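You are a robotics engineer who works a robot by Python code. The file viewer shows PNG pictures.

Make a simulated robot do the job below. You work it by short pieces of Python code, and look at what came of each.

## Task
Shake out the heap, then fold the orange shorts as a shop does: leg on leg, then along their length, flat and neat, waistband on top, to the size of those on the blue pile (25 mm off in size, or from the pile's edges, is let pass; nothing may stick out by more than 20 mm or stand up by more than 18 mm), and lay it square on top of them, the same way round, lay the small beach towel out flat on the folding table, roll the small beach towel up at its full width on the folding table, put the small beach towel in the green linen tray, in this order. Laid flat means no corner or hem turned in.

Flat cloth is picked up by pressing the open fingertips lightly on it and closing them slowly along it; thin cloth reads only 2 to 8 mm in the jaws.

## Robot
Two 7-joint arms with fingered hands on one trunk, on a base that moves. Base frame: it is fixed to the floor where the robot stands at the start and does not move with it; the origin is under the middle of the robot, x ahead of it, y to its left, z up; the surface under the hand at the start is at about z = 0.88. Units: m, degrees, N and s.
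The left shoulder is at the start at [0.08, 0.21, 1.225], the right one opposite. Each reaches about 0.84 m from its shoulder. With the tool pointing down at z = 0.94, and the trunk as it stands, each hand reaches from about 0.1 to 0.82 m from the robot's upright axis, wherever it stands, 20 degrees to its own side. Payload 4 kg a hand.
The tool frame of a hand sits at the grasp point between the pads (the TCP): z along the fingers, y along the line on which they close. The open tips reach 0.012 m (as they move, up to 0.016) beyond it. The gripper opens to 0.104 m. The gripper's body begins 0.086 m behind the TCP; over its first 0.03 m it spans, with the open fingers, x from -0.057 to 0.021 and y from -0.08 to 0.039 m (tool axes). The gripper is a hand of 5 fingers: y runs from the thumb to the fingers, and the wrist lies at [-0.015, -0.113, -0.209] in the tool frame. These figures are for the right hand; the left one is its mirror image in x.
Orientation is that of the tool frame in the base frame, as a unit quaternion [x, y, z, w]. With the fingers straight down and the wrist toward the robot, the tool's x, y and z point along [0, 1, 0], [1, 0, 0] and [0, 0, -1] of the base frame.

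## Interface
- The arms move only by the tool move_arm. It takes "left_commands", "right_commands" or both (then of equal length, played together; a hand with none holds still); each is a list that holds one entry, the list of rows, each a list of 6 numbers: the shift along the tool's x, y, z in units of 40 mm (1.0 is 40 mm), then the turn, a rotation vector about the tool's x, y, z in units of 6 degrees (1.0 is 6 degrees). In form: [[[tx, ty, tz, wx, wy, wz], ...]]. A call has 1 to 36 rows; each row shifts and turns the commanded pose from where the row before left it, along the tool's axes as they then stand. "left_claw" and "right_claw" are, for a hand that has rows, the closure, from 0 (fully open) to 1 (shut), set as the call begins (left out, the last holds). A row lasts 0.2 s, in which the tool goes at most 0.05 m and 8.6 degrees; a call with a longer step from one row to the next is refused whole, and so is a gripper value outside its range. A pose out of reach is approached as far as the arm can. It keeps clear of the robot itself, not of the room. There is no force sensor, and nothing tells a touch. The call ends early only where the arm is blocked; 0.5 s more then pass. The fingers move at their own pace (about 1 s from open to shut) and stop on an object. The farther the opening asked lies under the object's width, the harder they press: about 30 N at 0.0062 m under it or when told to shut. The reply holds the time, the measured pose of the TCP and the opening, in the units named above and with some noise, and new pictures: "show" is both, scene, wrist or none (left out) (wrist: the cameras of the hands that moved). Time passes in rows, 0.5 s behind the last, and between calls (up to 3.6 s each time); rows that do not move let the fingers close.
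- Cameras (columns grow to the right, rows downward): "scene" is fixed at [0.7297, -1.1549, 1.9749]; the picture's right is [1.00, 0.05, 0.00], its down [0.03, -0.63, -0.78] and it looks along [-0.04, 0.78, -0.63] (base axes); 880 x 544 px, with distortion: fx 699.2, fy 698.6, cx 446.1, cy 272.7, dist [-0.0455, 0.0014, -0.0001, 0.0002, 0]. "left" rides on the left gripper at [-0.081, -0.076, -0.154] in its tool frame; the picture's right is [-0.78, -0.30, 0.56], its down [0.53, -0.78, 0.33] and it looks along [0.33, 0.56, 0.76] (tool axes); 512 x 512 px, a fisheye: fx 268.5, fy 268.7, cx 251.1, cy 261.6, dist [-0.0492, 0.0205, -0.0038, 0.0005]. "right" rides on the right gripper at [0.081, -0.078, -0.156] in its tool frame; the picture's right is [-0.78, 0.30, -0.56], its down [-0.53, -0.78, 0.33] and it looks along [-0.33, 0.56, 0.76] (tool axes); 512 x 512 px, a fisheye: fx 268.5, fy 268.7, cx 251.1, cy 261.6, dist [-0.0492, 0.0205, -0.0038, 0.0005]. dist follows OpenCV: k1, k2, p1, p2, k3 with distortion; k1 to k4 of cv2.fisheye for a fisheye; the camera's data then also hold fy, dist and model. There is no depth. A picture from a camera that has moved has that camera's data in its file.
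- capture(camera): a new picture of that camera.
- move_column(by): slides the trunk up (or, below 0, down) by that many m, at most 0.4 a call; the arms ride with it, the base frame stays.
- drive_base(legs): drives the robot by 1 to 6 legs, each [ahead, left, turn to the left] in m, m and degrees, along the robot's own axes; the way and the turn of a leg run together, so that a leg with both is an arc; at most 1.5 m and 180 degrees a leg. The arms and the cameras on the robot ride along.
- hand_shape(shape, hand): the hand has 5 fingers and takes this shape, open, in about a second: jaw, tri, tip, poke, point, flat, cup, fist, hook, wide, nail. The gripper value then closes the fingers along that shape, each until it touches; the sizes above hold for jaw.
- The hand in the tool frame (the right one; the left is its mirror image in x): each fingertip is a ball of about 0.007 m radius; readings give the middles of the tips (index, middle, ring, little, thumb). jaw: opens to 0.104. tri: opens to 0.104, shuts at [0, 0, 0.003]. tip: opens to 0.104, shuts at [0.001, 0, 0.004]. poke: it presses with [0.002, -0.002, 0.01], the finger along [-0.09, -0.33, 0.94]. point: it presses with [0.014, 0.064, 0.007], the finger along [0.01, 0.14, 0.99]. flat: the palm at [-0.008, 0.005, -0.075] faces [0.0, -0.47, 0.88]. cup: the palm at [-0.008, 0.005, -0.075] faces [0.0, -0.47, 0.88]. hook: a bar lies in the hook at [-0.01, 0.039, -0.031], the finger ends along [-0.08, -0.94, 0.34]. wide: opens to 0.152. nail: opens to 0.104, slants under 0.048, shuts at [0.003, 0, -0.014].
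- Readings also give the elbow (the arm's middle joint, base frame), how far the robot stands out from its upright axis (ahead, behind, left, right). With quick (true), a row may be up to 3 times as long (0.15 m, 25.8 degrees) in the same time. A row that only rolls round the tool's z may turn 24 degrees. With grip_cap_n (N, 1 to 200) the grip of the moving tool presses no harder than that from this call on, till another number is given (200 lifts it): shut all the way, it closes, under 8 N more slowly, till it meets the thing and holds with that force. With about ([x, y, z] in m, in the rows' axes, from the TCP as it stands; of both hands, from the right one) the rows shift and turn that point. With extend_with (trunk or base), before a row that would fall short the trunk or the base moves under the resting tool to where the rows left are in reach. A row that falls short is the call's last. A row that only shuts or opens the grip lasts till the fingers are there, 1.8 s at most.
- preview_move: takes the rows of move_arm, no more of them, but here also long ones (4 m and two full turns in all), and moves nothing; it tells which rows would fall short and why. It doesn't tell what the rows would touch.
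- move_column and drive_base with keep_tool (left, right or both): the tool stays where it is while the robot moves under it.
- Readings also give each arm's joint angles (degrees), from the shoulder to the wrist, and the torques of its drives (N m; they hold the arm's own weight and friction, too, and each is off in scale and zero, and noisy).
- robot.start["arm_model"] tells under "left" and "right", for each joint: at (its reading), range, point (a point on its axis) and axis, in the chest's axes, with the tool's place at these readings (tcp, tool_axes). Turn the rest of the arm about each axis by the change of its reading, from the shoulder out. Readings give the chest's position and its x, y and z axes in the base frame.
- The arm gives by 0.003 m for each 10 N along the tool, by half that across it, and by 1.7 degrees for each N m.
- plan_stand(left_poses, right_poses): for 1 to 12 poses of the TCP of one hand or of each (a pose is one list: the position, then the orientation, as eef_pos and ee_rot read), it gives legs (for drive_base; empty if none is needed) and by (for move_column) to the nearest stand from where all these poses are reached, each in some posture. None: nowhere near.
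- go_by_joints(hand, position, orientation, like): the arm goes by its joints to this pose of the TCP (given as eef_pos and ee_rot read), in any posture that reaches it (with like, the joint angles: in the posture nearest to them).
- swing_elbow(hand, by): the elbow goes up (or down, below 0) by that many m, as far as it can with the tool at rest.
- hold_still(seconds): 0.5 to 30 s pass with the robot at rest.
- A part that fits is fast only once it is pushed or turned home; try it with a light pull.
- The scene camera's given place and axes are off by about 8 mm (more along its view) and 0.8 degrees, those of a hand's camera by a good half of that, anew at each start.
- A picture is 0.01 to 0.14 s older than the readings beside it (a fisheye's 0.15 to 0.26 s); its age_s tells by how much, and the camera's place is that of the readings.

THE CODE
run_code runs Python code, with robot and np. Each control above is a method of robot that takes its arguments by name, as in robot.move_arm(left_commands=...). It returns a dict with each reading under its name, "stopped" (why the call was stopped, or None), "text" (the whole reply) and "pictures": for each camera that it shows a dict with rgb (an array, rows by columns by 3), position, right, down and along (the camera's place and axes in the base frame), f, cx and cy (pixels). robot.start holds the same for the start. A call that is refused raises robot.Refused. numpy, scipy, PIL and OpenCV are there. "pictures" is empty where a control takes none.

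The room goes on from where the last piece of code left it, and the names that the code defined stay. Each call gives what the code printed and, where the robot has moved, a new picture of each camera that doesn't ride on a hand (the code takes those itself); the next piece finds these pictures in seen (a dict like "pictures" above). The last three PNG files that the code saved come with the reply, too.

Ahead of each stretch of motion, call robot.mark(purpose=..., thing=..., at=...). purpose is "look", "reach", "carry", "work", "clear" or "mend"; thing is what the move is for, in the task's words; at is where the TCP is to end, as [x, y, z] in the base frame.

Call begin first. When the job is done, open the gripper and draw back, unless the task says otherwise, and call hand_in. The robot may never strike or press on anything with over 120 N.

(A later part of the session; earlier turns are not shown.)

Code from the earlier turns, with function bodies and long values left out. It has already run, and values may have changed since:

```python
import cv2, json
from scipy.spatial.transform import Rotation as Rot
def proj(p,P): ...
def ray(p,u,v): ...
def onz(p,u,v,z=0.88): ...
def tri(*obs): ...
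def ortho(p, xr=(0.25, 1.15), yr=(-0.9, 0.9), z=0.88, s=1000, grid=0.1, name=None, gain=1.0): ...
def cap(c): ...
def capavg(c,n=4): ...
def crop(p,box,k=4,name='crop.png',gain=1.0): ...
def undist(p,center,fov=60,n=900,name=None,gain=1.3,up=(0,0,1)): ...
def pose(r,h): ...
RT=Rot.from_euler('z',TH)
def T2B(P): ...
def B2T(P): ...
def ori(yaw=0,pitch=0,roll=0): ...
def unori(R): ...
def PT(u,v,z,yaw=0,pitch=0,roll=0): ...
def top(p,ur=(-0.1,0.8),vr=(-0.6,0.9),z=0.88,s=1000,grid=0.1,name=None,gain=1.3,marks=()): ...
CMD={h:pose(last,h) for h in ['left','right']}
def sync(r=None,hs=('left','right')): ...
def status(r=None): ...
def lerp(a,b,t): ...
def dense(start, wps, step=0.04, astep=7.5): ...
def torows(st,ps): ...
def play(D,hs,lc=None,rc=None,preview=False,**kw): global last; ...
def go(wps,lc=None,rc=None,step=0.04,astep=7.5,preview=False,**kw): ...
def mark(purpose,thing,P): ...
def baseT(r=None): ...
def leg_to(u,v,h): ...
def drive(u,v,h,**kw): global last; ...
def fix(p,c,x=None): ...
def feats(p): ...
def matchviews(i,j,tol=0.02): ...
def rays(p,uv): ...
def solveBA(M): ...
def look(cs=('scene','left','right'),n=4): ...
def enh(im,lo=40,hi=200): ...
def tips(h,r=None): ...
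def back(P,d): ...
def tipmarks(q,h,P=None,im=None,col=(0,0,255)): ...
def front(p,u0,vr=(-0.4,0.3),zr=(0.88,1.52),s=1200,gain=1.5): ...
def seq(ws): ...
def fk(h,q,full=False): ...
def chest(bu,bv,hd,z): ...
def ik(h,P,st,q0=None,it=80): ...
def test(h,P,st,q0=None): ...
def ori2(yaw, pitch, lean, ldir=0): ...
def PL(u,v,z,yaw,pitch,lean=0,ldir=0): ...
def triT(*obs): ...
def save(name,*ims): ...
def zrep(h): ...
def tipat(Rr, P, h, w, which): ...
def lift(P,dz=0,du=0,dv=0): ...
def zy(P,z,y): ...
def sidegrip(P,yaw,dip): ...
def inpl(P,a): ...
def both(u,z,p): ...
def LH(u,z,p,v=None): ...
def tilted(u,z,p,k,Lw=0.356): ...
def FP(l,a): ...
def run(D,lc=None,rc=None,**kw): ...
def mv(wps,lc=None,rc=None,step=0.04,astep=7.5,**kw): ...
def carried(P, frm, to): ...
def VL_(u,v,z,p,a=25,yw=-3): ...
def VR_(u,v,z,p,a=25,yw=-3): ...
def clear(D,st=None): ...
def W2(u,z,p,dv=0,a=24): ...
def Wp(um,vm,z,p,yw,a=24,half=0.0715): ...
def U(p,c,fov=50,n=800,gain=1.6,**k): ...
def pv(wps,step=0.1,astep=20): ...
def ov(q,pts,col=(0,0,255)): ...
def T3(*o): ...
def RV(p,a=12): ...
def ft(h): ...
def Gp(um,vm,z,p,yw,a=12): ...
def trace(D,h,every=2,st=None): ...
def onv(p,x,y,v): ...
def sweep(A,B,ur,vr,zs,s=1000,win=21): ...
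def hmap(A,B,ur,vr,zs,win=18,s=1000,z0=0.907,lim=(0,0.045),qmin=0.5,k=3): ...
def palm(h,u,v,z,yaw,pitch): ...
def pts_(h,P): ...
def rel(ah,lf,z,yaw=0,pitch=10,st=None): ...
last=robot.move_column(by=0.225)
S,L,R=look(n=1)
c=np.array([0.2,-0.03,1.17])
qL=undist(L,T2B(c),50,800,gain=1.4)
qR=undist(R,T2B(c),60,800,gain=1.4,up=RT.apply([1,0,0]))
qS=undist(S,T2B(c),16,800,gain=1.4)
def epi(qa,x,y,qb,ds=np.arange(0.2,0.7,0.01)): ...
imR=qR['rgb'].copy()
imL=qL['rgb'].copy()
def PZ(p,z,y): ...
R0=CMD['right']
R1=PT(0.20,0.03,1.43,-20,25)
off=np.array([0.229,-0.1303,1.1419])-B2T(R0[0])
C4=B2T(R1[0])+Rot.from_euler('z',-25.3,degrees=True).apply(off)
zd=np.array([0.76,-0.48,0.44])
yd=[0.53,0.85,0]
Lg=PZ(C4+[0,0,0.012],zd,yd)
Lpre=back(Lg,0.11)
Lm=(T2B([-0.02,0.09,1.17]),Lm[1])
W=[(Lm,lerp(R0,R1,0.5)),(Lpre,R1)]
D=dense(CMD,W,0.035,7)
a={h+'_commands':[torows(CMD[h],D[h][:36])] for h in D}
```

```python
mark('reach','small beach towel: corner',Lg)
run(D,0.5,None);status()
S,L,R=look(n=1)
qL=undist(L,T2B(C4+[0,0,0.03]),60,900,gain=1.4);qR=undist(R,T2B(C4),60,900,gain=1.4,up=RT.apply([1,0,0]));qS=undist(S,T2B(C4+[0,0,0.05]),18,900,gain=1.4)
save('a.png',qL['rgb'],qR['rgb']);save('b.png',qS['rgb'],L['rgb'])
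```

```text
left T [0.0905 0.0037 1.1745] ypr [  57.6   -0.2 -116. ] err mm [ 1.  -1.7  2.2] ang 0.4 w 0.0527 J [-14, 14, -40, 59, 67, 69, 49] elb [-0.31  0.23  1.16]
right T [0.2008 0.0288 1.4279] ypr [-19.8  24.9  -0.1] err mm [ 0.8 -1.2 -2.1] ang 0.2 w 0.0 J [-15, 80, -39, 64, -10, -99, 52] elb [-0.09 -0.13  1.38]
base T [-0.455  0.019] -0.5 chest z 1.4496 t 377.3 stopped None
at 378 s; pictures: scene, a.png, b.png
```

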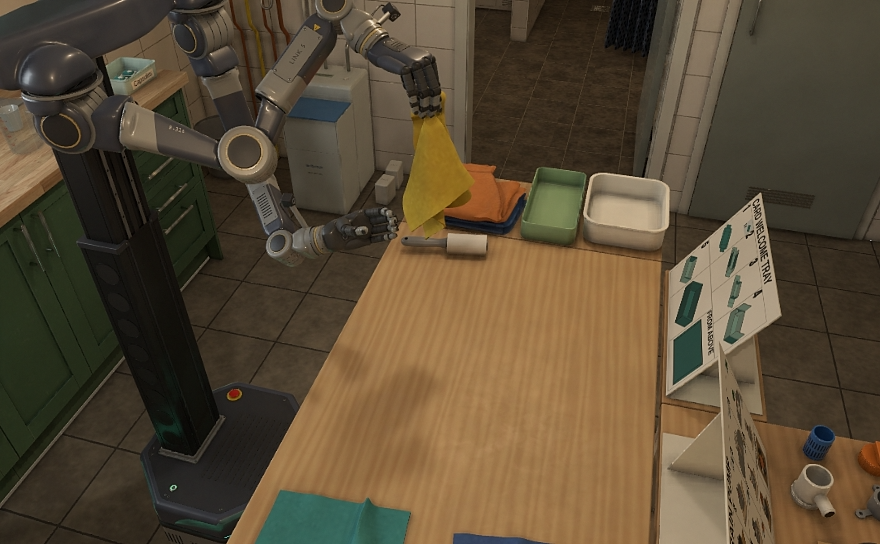

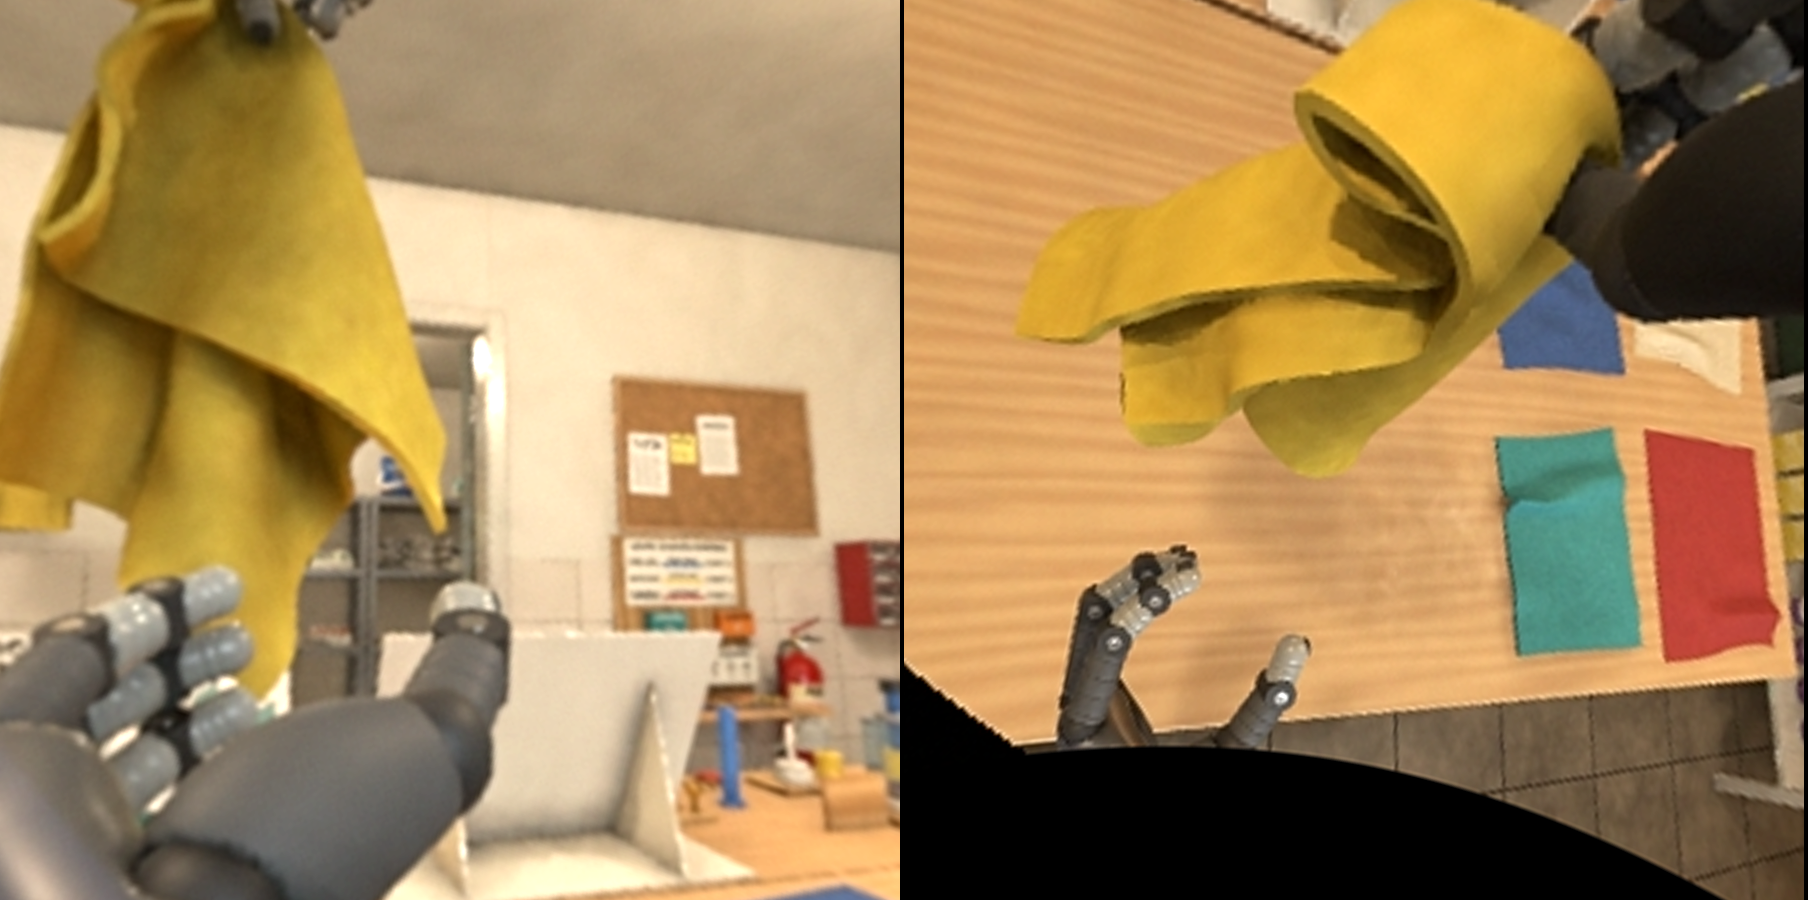

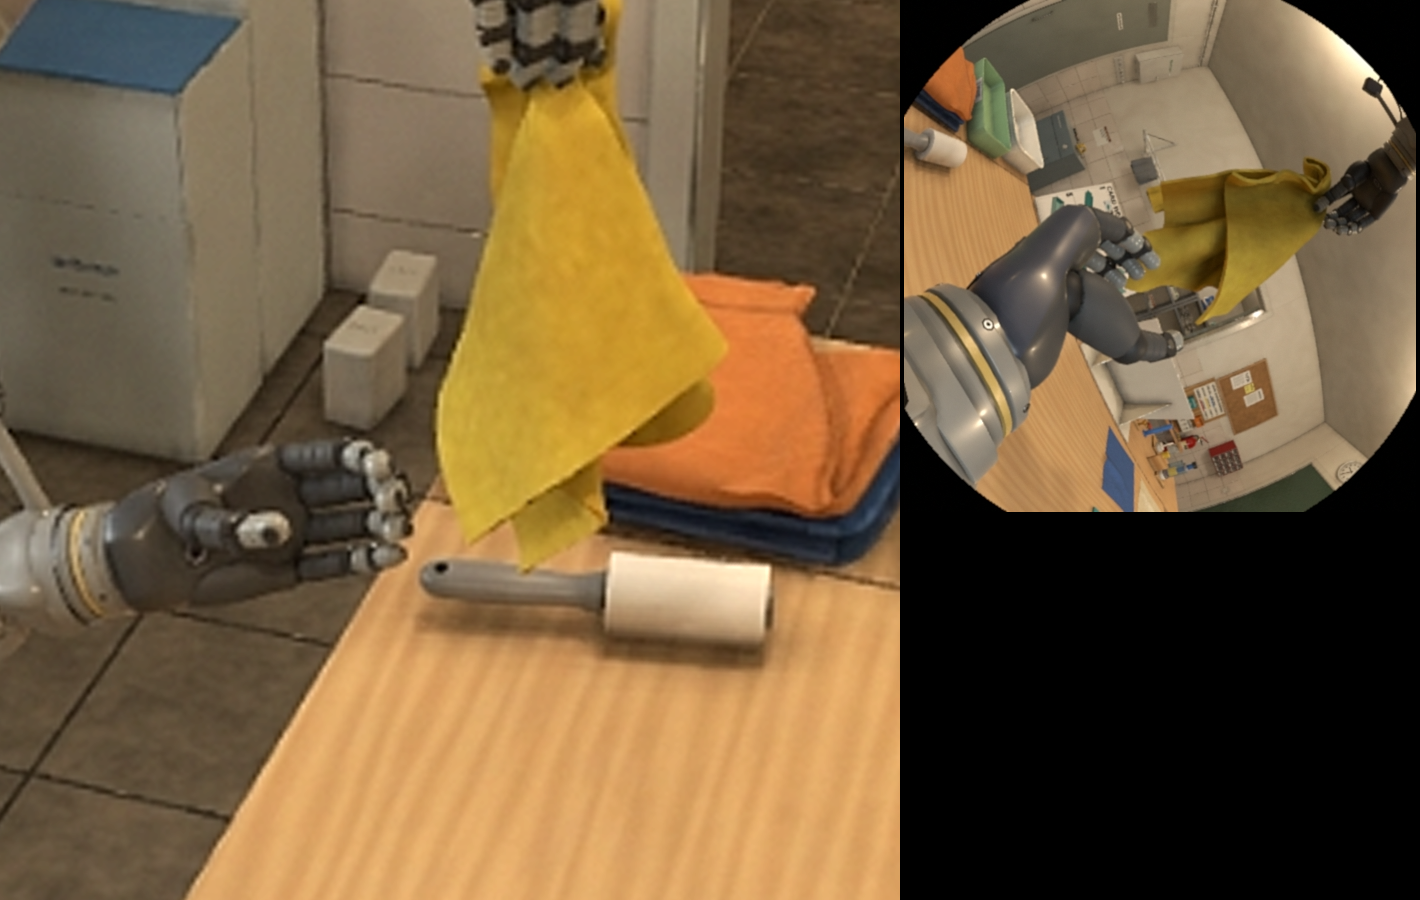

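```python
print('C4',T3((qL,439,531),(qS,469,543)))
S,L,R=look(n=1)
qL=undist(L,T2B(C4+[0,0,0.03]),30,900,gain=1.4);qS=undist(S,T2B(C4+[0,0,0.03]),8,900,gain=1.4)
save('a.png',qL['rgb'],qS['rgb'])
```

```text
C4 (array([ 0.1821, -0.0459,  1.2079]), array([0.6, 0.6]))
at 381 s; pictures: a.png
```

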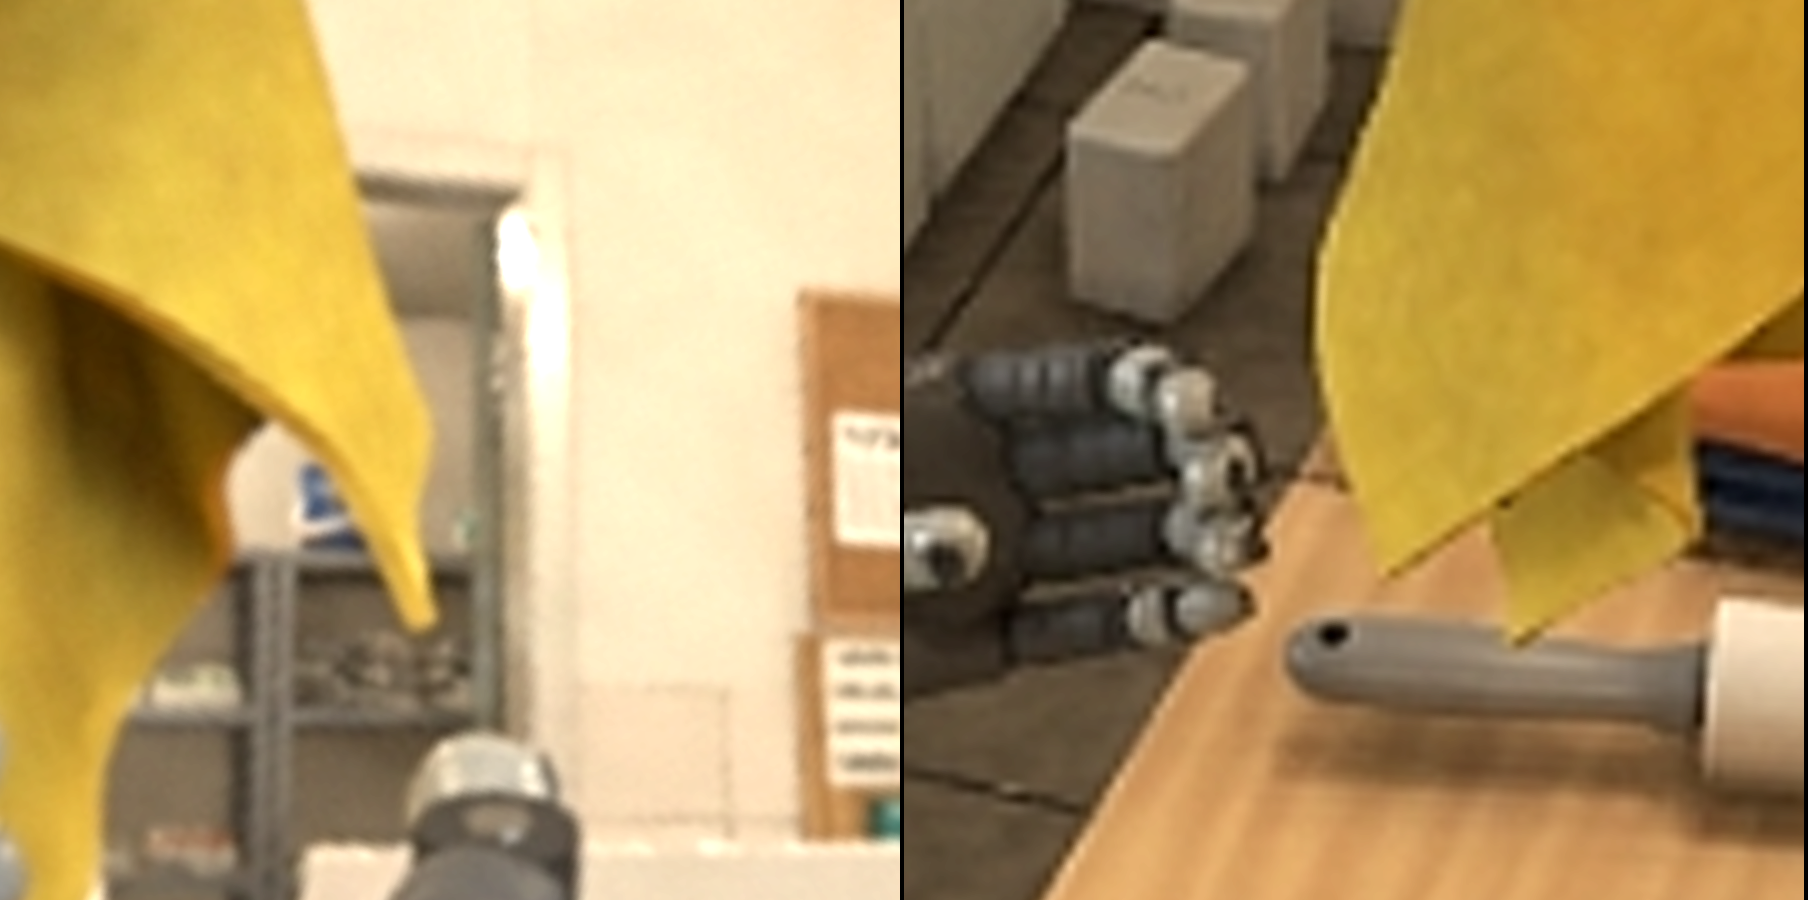

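```python
def edge3(qa,pa,qb,poly):
    poly=np.array(poly,float);t=np.linspace(0,len(poly)-1,300)
    pp=np.stack([np.interp(t,range(len(poly)),poly[:,i]) for i in (0,1)],1)
    out=[]
    for x,y in pa:
        rs=[tri((qa,x,y),(qb,*p)) for p in pp];k=np.argmin([sum(r[1]) for r in rs]);out.append(B2T(rs[k][0]));print(out[-1].round(4),pp[k].round(),round(sum(rs[k][1])*1000,1))
    return np.array(out)
C4=T3((qL,424,628),(qS,483,576))[0];print(C4)
print('short');E1=edge3(qL,[(385,560),(340,478),(290,425)],qS,[(483,576),(430,430),(412,340),(420,250),(480,90)])
print('long');E2=edge3(qL,[(420,540),(420,480),(430,425)],qS,[(483,576),(700,445),(900,295)])
```

```text
[ 0.1795 -0.0447  1.2072]
short
[ 0.1698 -0.0349  1.2182] [454. 496.] 0.1
[ 0.1606 -0.025   1.2304] [427. 414.] 0.1
[ 0.1548 -0.0153  1.2377] [415. 355.] 0.0
long
[ 0.1983 -0.0484  1.226 ] [566. 526.] 0.0
[ 0.2118 -0.0518  1.2402] [625. 490.] 0.0
[ 0.2244 -0.0571  1.2544] [679. 458.] 0.1
at 381 s; pictures: none, as the robot has not moved
```

```python
sh=np.array([-0.55,0.56,0.62]);lo=np.array([0.69,-0.14,0.70]);sh/=np.linalg.norm(sh);lo/=np.linalg.norm(lo)
yv=-np.cross(lo,sh);zv=lo*np.cos(np.radians(-5))+sh*np.sin(np.radians(-5))
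yv=yv+np.array([0,0,0.08])
pt=C4+0.016*sh+0.017*lo
Lg=PZ(pt,zv,yv);Lg=(Lg[0]+Lg[1].apply([0.003,0,-0.0035]),Lg[1])
W=[(back(Lg,0.05),None),(Lg,None,0.017)]
D=dense(CMD,W,0.025,6);trace(D,'left',2)
mark('reach','small beach towel: corner',Lg)
run({'left':D['left']})
S,L,R=look(n=1)
print(B2T(Lg[0]));status()
save('a.png',U(L,pt,45,900),U(S,pt,10,900,1.4))
```

```text
l 1 [ 0.117 -0.012  1.182] 0.1 [-26, 28, -37, 42, 79, 81, 60] [-0.26  0.18  1.18]
l 3 [ 0.144 -0.03   1.192] 0.1 [-39, 43, -32, 18, 89, 87, 76] [-0.22  0.12  1.22]
l 5 [ 0.169 -0.036  1.214] 0.2 [-39, 47, -32, 14, 89, 85, 76] [-0.21  0.11  1.23]
l 6 [ 0.181 -0.039  1.225] 0.2 [-39, 50, -32, 11, 89, 83, 76] [-0.2   0.1   1.24]
[ 0.18142417 -0.03896246  1.22470144]
left T [ 0.1821 -0.0401  1.2277] ypr [  61.7  -16.  -132.2] err mm [ 0.6 -1.2  3. ] ang 0.2 w 0.0527 J [-38, 48, -30, 16, 87, 83, 73] elb [-0.2   0.11  1.24]
right T [0.2005 0.0283 1.4281] ypr [-19.8  24.9  -0.1] err mm [ 0.5 -1.7 -1.9] ang 0.2 w 0.0 J [-15, 79, -39, 65, -10, -100, 52] elb [-0.09 -0.13  1.38]
base T [-0.455  0.019] -0.5 chest z 1.4499 t 383.4 stopped None
at 384 s; pictures: scene, a.png
```

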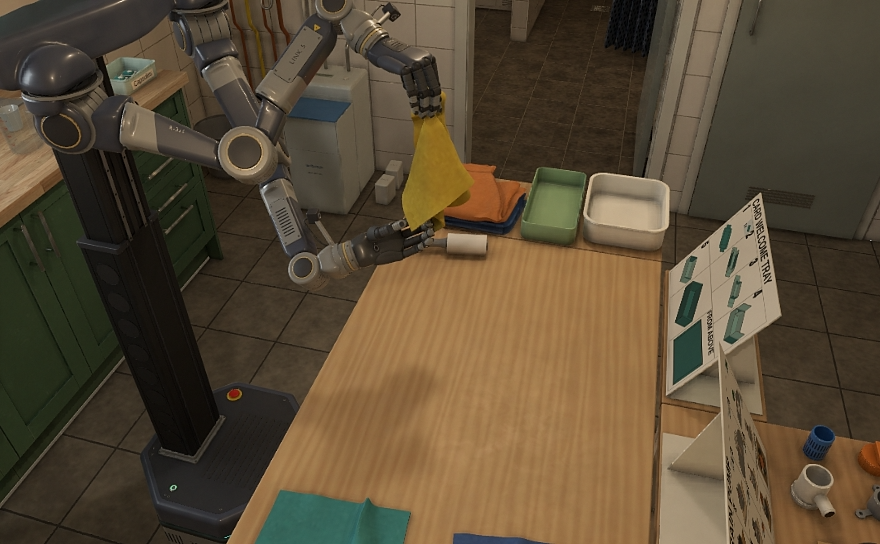

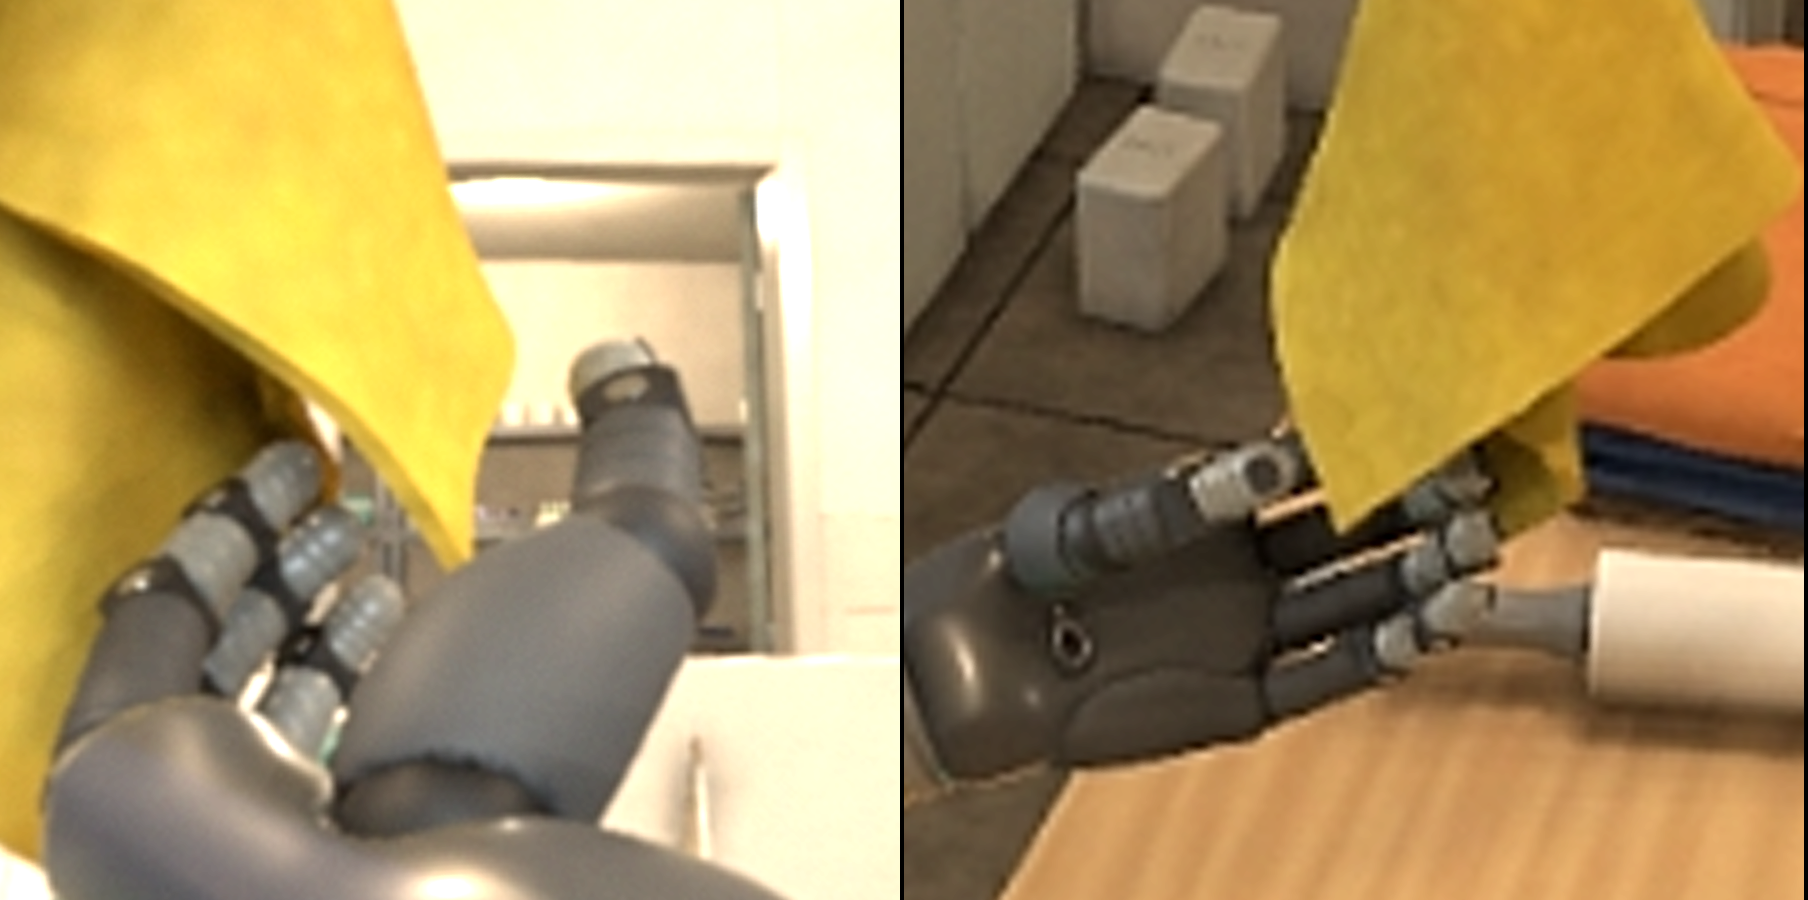

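```python
qL=undist(L,T2B(pt),45,900);qS=undist(S,T2B(pt),10,900)
X,e=tri((qL,457,566),(qS,440,531));P=pose(last,'left');print(P[1].inv().apply(X-P[0]).round(4),e)
run({'left':[Lg]*5},1,None);status();print(last['left_fingertips'])
S,L,R=look(n=1)
save('a.png',U(L,pt,45,900),U(S,pt,10,900,1.4))
```

```text
[ 0.0146  0.0051 -0.0147] [np.float64(0.0015135787102910788), np.float64(0.0015135787102908754)]
left T [ 0.1816 -0.0403  1.2275] ypr [  61.8  -16.1 -132.3] err mm [ 0.2 -1.4  2.8] ang 0.3 w 0.0 J [-38, 48, -30, 16, 87, 83, 74] elb [-0.2   0.11  1.24]
right T [0.2005 0.0284 1.4281] ypr [-19.8  24.9  -0.1] err mm [ 0.5 -1.6 -1.9] ang 0.2 w 0.0 J [-15, 79, -39, 65, -10, -100, 52] elb [-0.09 -0.13  1.38]
base T [-0.455  0.019] -0.5 chest z 1.4499 t 387.1 stopped None
[[-0.0035, 0.0059, 0.0055], [0.011, 0.005, 0.004], [0.028, -0.0002, 0.0003], [0.043, 0.0008, -0.0116], [0.0008, -0.0099, 0.004]]
at 387 s; pictures: scene, a.png
```

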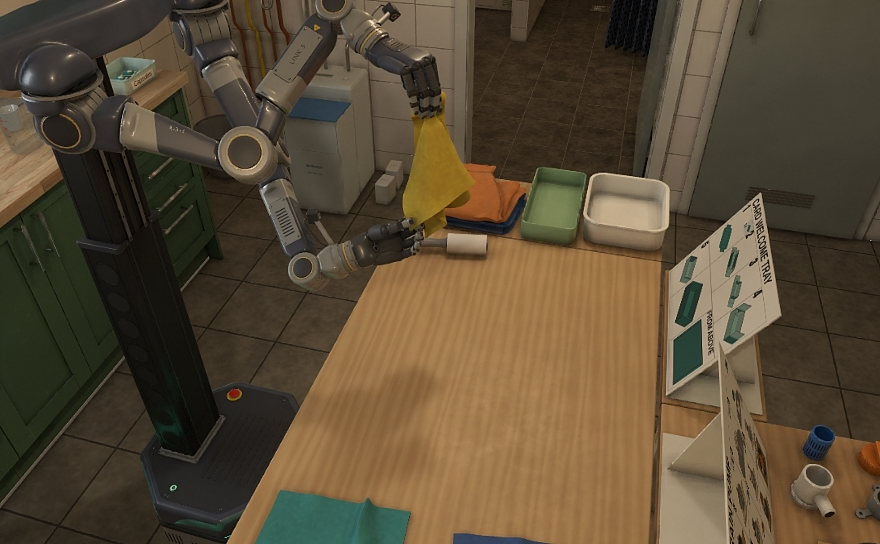

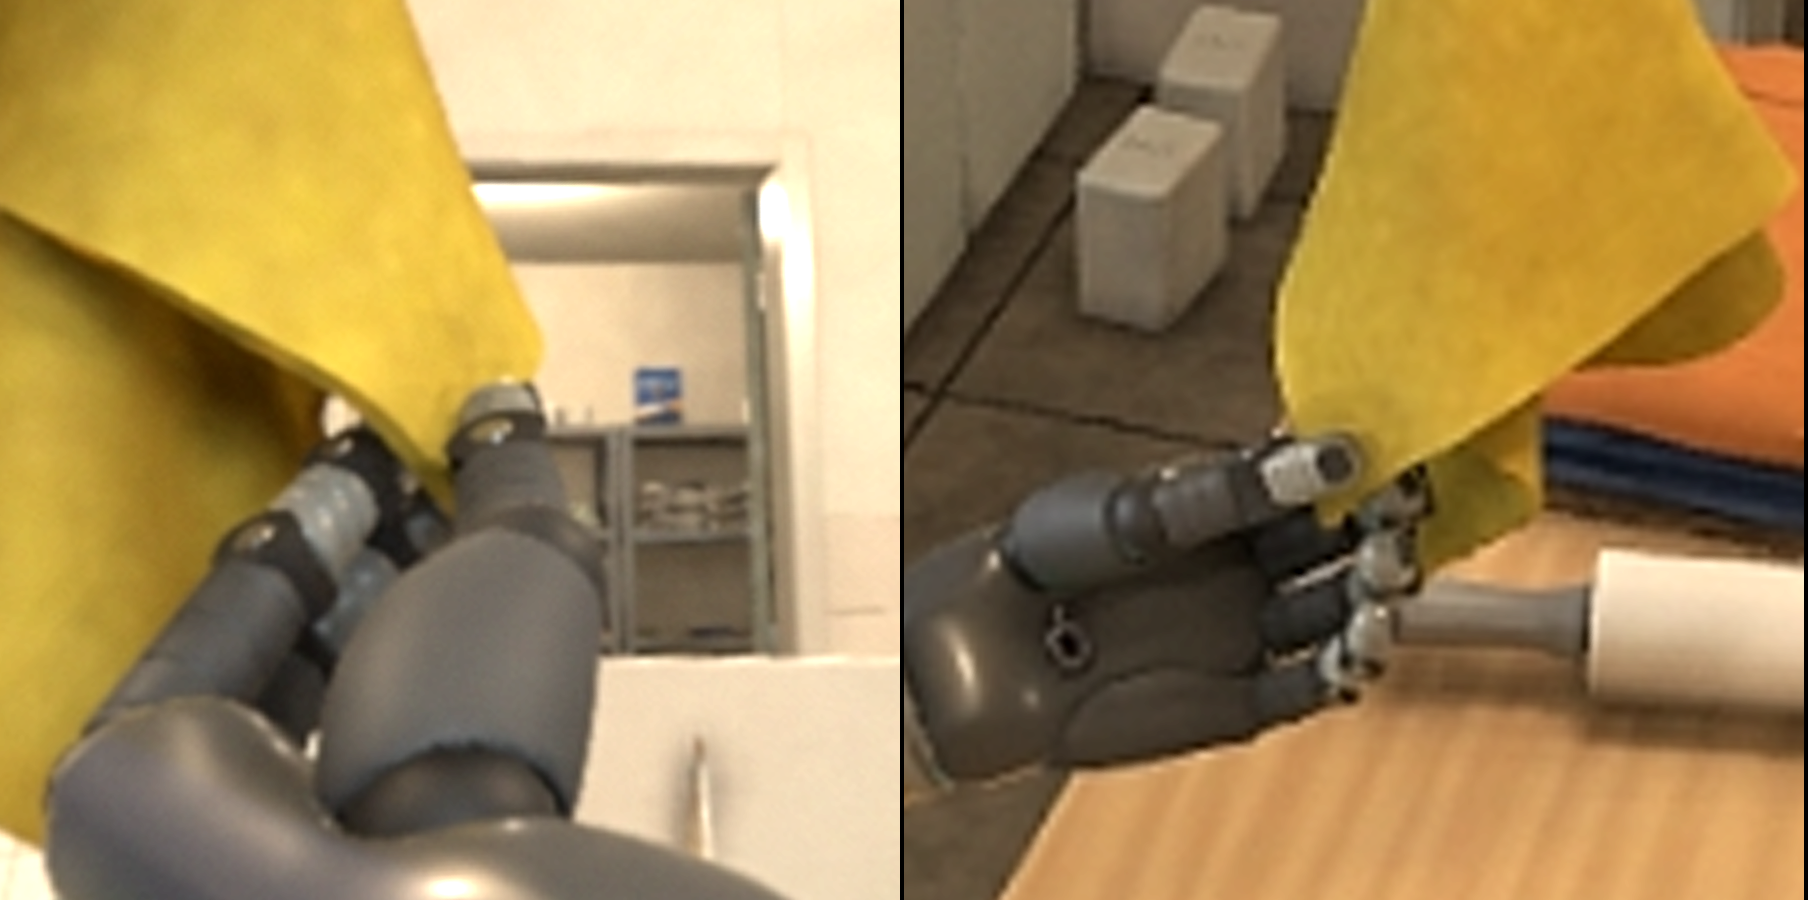

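```python
La=CMD['left'];Lf=VL_(0.11,0.11,1.40,35,10,0)
Ra=CMD['right'];Rf=PT(0.16,-0.07,1.31,15,35)
def mix(A,B,k,p): return (T2B(p),lerp(A,B,k)[1])
W=[(mix(La,Lf,0.2,[0.08,0.01,1.23]),mix(Ra,Rf,0.2,[0.19,-0.01,1.40])),
   (mix(La,Lf,0.55,[0.05,0.07,1.28]),mix(Ra,Rf,0.55,[0.18,-0.06,1.36])),
   (mix(La,Lf,0.85,[0.08,0.10,1.35]),mix(Ra,Rf,0.85,[0.17,-0.075,1.33])),
   (Lf,Rf)]
D=dense(CMD,W,0.03,7);print(len(D['left']),[round(np.linalg.norm(a[0]-b[0]),3) for a,b in zip(D['left'],D['right'])])
trace(D,'left',2);trace(D,'right',7)
a={h+'_commands':[torows(CMD[h],D[h][:36])] for h in D};print(robot.preview_move(**a)['text'][:200])
```

```text
20 [np.float64(0.206), np.float64(0.2), np.float64(0.199), np.float64(0.203), np.float64(0.197), np.float64(0.192), np.float64(0.189), np.float64(0.189), np.float64(0.191), np.float64(0.195), np.float64(0.2), np.float64(0.195), np.float64(0.192), np.float64(0.19), np.float64(0.191), np.float64(0.193), np.float64(0.198), np.float64(0.197), np.float64(0.201), np.float64(0.207)]
l 1 [ 0.131 -0.014  1.227] 0.1 [-24, 28, -35, 50, 80, 77, 50] [-0.26  0.19  1.18]
l 3 [0.08 0.01 1.23] 0.1 [-13, 11, -38, 73, 70, 65, 34] [-0.33  0.23  1.15]
l 5 [0.071 0.027 1.244] 0.0 [-5, 2, -35, 86, 64, 49, 20] [-0.38  0.24  1.15]
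l 7 [0.063 0.044 1.259] 0.1 [-1, -6, -31, 98, 65, 33, 4] [-0.42  0.24  1.15]
l 9 [0.054 0.061 1.273] 0.2 [6, -10, -30, 109, 83, 19, -26] [-0.45  0.23  1.16]
l 11 [0.055 0.075 1.292] 0.1 [1, -8, -22, 118, 136, 19, -88] [-0.44  0.24  1.16]
l 13 [0.065 0.085 1.315] 0.5 [-3, 0, -16, 123, 163, 35, -123] [-0.39  0.24  1.15]
l 15 [0.075 0.095 1.338] 8.2 [51, 40, -85, 125, 163, 59, -96] [-0.27  0.39  1.22]
l 17 [0.09  0.103 1.367] 17.9 [-50, 33, 37, 122, 163, 69, -171] [-0.29  0.1   1.19]
l 19 [0.11 0.11 1.4 ] 19.9 [-26, 43, 9, 115, 163, 84, -171] [-0.21  0.14  1.22]
r 6 [ 0.186 -0.031  1.383] 0.0 [1, 63, -40, 88, -5, -90, 43] [-0.12 -0.21  1.3 ]
r 13 [ 0.175 -0.067  1.345] 0.0 [15, 50, -41, 100, 3, -74, 31] [-0.17 -0.26  1.25]
r 19 [ 0.16 -0.07  1.31] 0.1 [24, 40, -44, 104, 13, -61, 19] [-0.22 -0.28  1.21]
left hand would fall short: row 16, 17, 18, 19, 20 (row 16: joint 5 at its end (1 is at the shoulder); short by 0.007 m and 3.0 degrees; another posture of the arm reaches the last pose; with extend_w
at 389 s; pictures: scene
```

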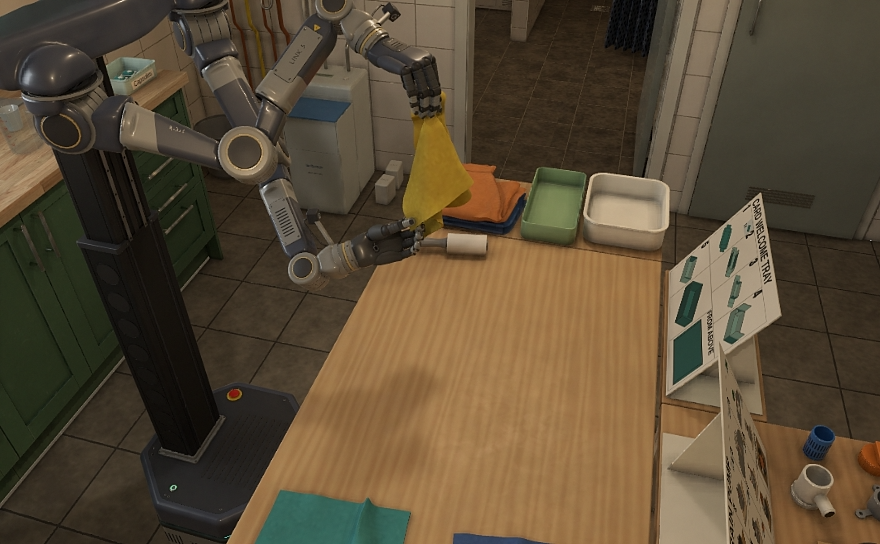

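```python
def FK(h,q,st=None):
    b_,h_=baseT();st=st or (*b_,h_,last['chest position'][2]);cp,cR=chest(*st)
    p,Q=fk(h,np.array(q,float))[:2];return (cR.apply(p+[0.005,0,0])+cp,cR*Rot.from_matrix(Q))
st=(*baseT()[0],baseT()[1],1.45)
J3=test('left',Lf,st,[10,45,-45,105,10,-65,35])
J0=np.array(last['left_joint angles']);J1=np.array([-13,11,-38,73,68,62,36.]);J2=np.array([0,2,-36,104,48,0,22.]);
Js=[J0,J1,J2,J3];path=[]
for a_,b_,n in ((J0,J1,4),(J1,J2,8),(J2,J3,9)):
    for k in range(1,n+1): path.append(FK('left',a_+(b_-a_)*k/n))
for P in path: print(B2T(P[0]).round(3),end=' ')
```

```text
left [0.11 0.11 1.4 ] err 0.1 q [19, 51, -38, 116, 8, -85, 35] elbow [-0.17  0.31  1.25] wrist [-0.1   0.16  1.5 ]
[ 0.168 -0.036  1.215] [ 0.145 -0.03   1.209] [ 0.113 -0.021  1.215] [ 0.077 -0.009  1.236] [ 0.075 -0.026  1.25 ] [ 0.071 -0.042  1.263] [ 0.064 -0.056  1.276] [ 0.055 -0.068  1.288] [ 0.045 -0.079  1.298] [ 0.033 -0.087  1.306] [ 0.021 -0.092  1.312] [ 0.008 -0.096  1.315] [ 0.014 -0.103  1.331] [ 0.023 -0.103  1.34 ] [ 0.034 -0.096  1.345] [ 0.049 -0.08   1.348] [ 0.066 -0.055  1.352] [ 0.082 -0.023  1.358] [0.097 0.017 1.367] [0.107 0.062 1.382] [0.11 0.11 1.4 ]
at 389 s; pictures: none, as the robot has not moved
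```

```python
from scipy.optimize import least_squares
def fitJ(h,p,q567,q0,wreg=0.0004):
    f=lambda x:np.r_[B2T(FK(h,np.r_[x,q567])[0])-p,wreg*(x-np.array(q0))]
    return np.r_[least_squares(f,q0).x,q567]
Js=[J0,fitJ('left',[0.09,0.005,1.228],[70,64,40],[-13,11,-38,73]),fitJ('left',[0.06,0.04,1.25],[55,30,22],[-3,-3,-32,95]),fitJ('left',[0.06,0.07,1.285],[42,0,16],[3,-3,-28,110]),fitJ('left',[0.075,0.095,1.335],[27,-40,22],[10,20,-30,120]),J3]
print([j.round().tolist() for j in Js])
path=[]
for a_,b_,n in zip(Js[:-1],Js[1:],(4,4,4,5,5)):
    for k in range(1,n+1): path.append(FK('left',a_+(b_-a_)*k/n))
path[-1]=Lf
Rp=dense(CMD,[(None,mix(Ra,Rf,0.18,[0.19,-0.01,1.40])),(None,mix(Ra,Rf,0.36,[0.18,-0.05,1.37])),(None,mix(Ra,Rf,0.55,[0.175,-0.07,1.35])),(None,mix(Ra,Rf,0.8,[0.17,-0.075,1.33])),(None,Rf)],1,100)['right']
Rs=[Ra]+Rp;pr=[]
for a_,b_,n in zip(Rs[:-1],Rs[1:],(4,4,4,5,5)):
    for k in range(1,n+1): pr.append(lerp(a_,b_,k/n))
D=dense(CMD,list(zip(path,pr)),0.04,8)
print(len(D['left']),[float(round(np.linalg.norm(a[0]-b[0]),3)) for a,b in zip(D['left'],D['right'])])
trace(D,'left',2)
a={h+'_commands':[torows(CMD[h],D[h][:36])] for h in D};print(robot.preview_move(**a)['text'][:200])
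```

```text
[[-38.0, 48.0, -30.0, 16.0, 87.0, 83.0, 74.0], [-13.0, 13.0, -38.0, 70.0, 70.0, 64.0, 40.0], [-0.0, -6.0, -29.0, 96.0, 55.0, 30.0, 22.0], [8.0, -9.0, -22.0, 110.0, 42.0, 0.0, 16.0], [19.0, 8.0, -23.0, 121.0, 27.0, -40.0, 22.0], [19.0, 51.0, -38.0, 116.0, 8.0, -85.0, 35.0]]
24 [0.215, 0.214, 0.209, 0.2, 0.193, 0.188, 0.187, 0.192, 0.184, 0.181, 0.184, 0.192, 0.181, 0.176, 0.177, 0.183, 0.194, 0.177, 0.17, 0.172, 0.178, 0.184, 0.196, 0.207]
l 1 [ 0.151 -0.021  1.208] 0.1 [-25, 31, -36, 43, 80, 74, 57] [-0.24  0.18  1.18]
l 3 [0.09  0.005 1.228] 0.1 [-12, 13, -39, 70, 70, 64, 40] [-0.32  0.23  1.15]
l 5 [0.078 0.018 1.238] 0.0 [-3, 3, -37, 83, 63, 47, 31] [-0.37  0.24  1.15]
l 7 [0.06 0.04 1.25] 0.2 [2, -7, -32, 96, 54, 30, 22] [-0.43  0.24  1.15]
l 9 [0.063 0.051 1.274] 0.1 [4, -8, -26, 103, 48, 15, 19] [-0.43  0.23  1.15]
l 11 [0.06  0.07  1.285] 0.2 [7, -9, -21, 110, 44, 0, 14] [-0.44  0.23  1.16]
l 13 [0.069 0.067 1.314] 0.2 [12, -2, -22, 115, 36, -16, 18] [-0.41  0.23  1.15]
l 15 [0.074 0.081 1.33 ] 0.1 [13, 4, -20, 119, 30, -32, 20] [-0.37  0.24  1.15]
l 17 [0.084 0.081 1.344] 0.2 [13, 16, -20, 120, 24, -50, 23] [-0.32  0.25  1.16]
l 19 [0.099 0.08  1.364] 0.1 [10, 31, -22, 118, 15, -68, 25] [-0.24  0.26  1.18]
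l 21 [0.106 0.092 1.379] 0.1 [9, 38, -23, 117, 9, -77, 25] [-0.21  0.26  1.2 ]
l 23 [0.11 0.11 1.4 ] 0.0 [7, 46, -25, 116, 3, -86, 26] [-0.18  0.26  1.23]
every row is in reach
left fingertips at the last pose, as now bent (base frame): [[0.586, 0.075, 1.403], [0.591, 0.095, 1.4], [0.59, 0.109, 1.398], [0.588, 0.127, 1.406], [0.576, 0.083, 1.393]]
right
at 389 s; pictures: scene
```

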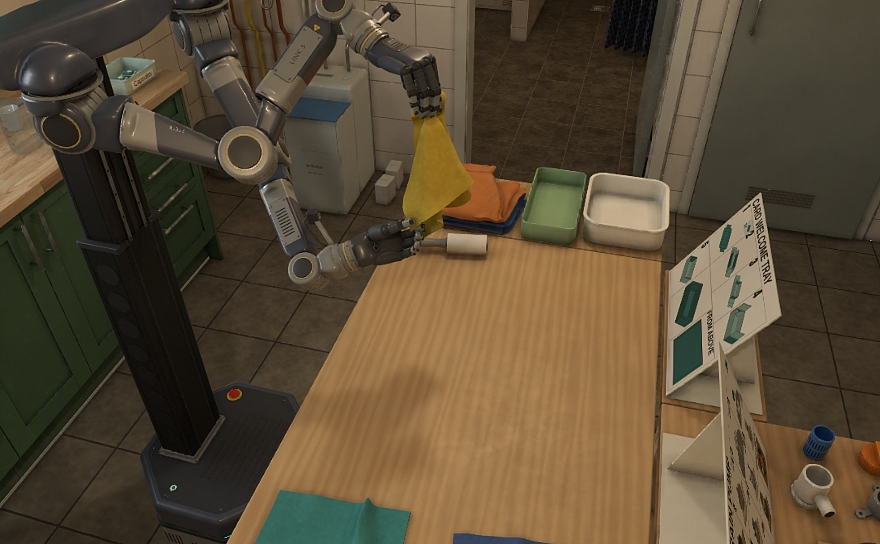

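```python
mark('work','small beach towel: open it out',Lf)
run(D);status()
S,L,R=look(n=1)
c=np.array([0.13,0.02,1.25])
save('a.png',U(S,c,22,800,1.4),L['rgb'],R['rgb'])
```

```text
left T [0.1091 0.1066 1.4029] ypr [ -0.1  34.9 -10. ] err mm [-0.9 -3.4  2.9] ang 0.1 w 0.0 J [21, 54, -42, 116, 10, -86, 39] elb [-0.16  0.32  1.26]
right T [ 0.1603 -0.071   1.3104] ypr [15.  35.2  0.5] err mm [ 0.3 -1.   0.4] ang 0.5 w 0.0 J [25, 41, -45, 105, 13, -61, 19] elb [-0.21 -0.29  1.21]
base T [-0.455  0.019] -0.5 chest z 1.4494 t 394.1 stopped None
at 394 s; pictures: scene, a.png
```

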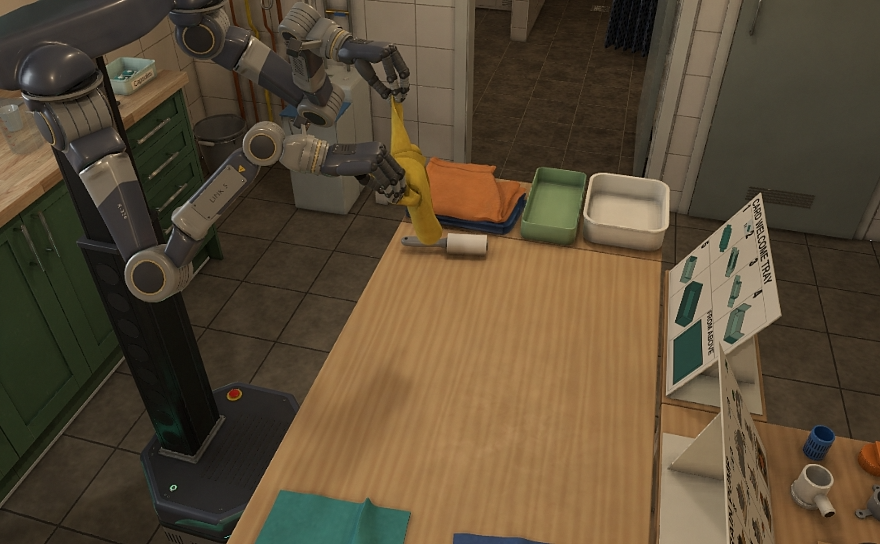

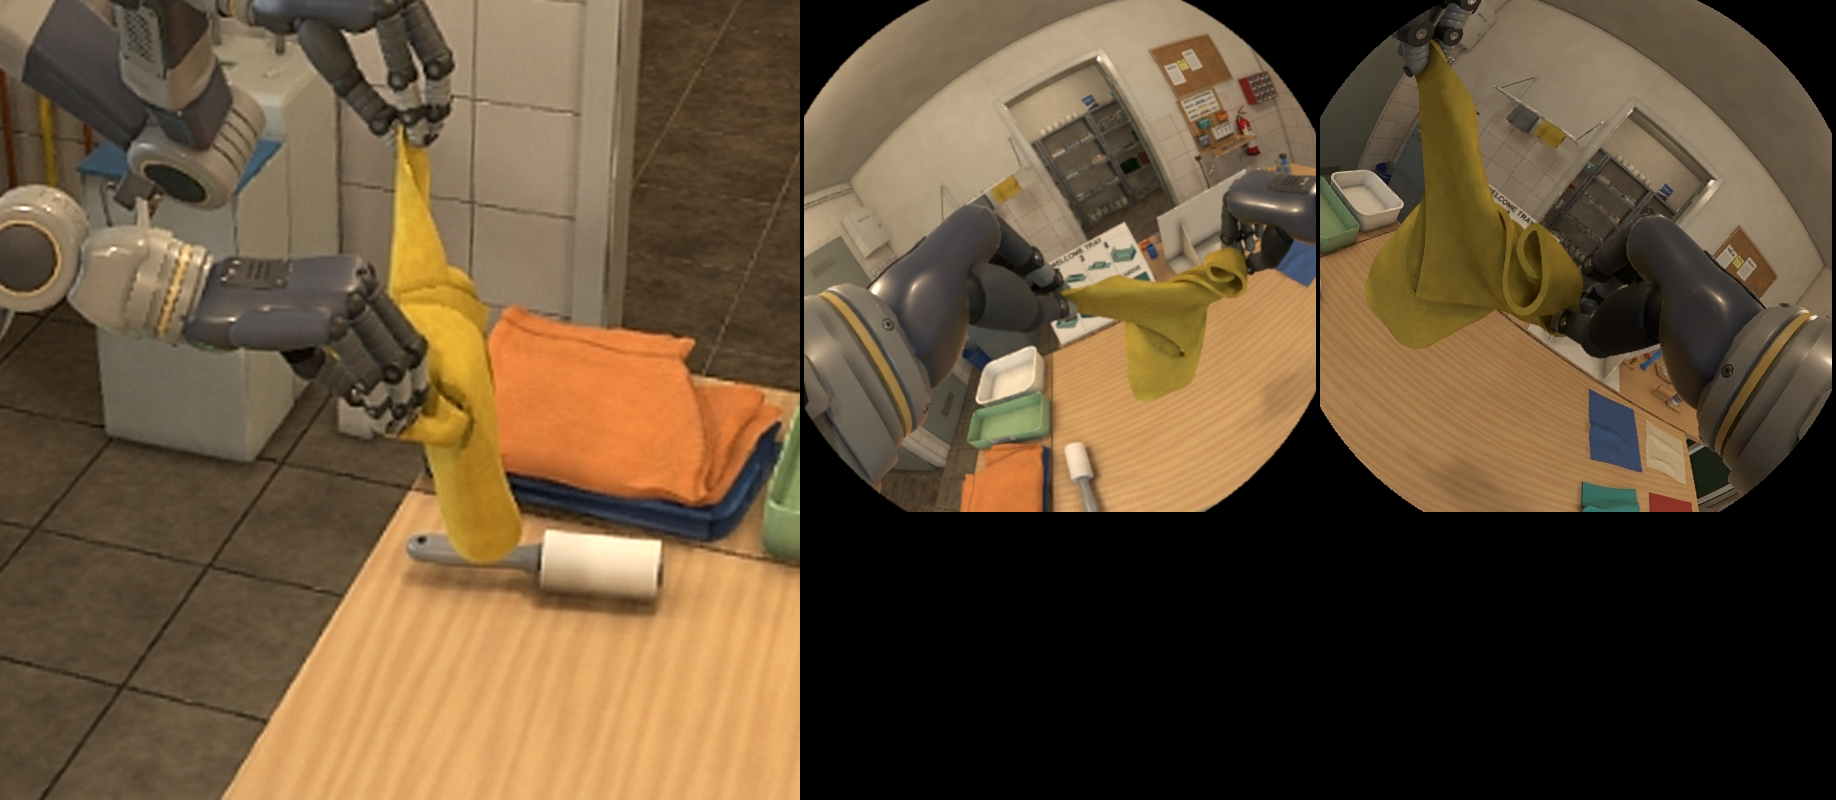

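```python
Rr1=PT(0.145,-0.03,1.265,15,25)
mv([(None,Rr1)],step=0.025)
Rw=VR_(0.04,-0.13,1.21,15,50,0)
mark('reach','small beach towel: second corner',Rw)
W=[(None,lift(Rr1,0.002)),(None,lift(Rr1,0.004)),(None,lift(Rr1,0.012,-0.008,-0.012)),(None,mix(Rr1,Rw,0.35,[0.10,-0.09,1.275])),(None,Rw)]
D=dense(CMD,W,0.035,7);trace(D,'right',4)
run({'right':D['right']},None,0.4);status()
S,L,R=look(n=1)
c=np.array([0.11,0.08,1.17])
save('a.png',U(S,c,24,800,1.4),U(R,c,85,800,1.4));save('b.png',L['rgb'],R['rgb'])
```

```text
r 3 [ 0.125 -0.058  1.276] 0.1 [24, 39, -44, 106, 18, -71, 21] [-0.22 -0.28  1.21]
r 7 [ 0.076 -0.106  1.249] 0.2 [39, 24, -37, 110, 43, -68, 11] [-0.31 -0.27  1.17]
r 10 [ 0.04 -0.13  1.21] 0.1 [49, 11, -31, 106, 62, -71, -1] [-0.36 -0.23  1.15]
left T [0.1102 0.1087 1.4037] ypr [ -0.   35.1 -10. ] err mm [ 0.2 -1.3  3.7] ang 0.1 w 0.0 J [22, 54, -42, 116, 10, -86, 39] elb [-0.16  0.32  1.26]
right T [ 0.04   -0.1327  1.2096] ypr [ 0.4 15.  50. ] err mm [-0.  -2.7 -0.4] ang 0.4 w 0.0655 J [50, 12, -31, 106, 63, -72, -1] elb [-0.35 -0.23  1.15]
base T [-0.455  0.019] -0.5 chest z 1.4485 t 399.4 stopped None
at 400 s; pictures: scene, a.png, b.png
```

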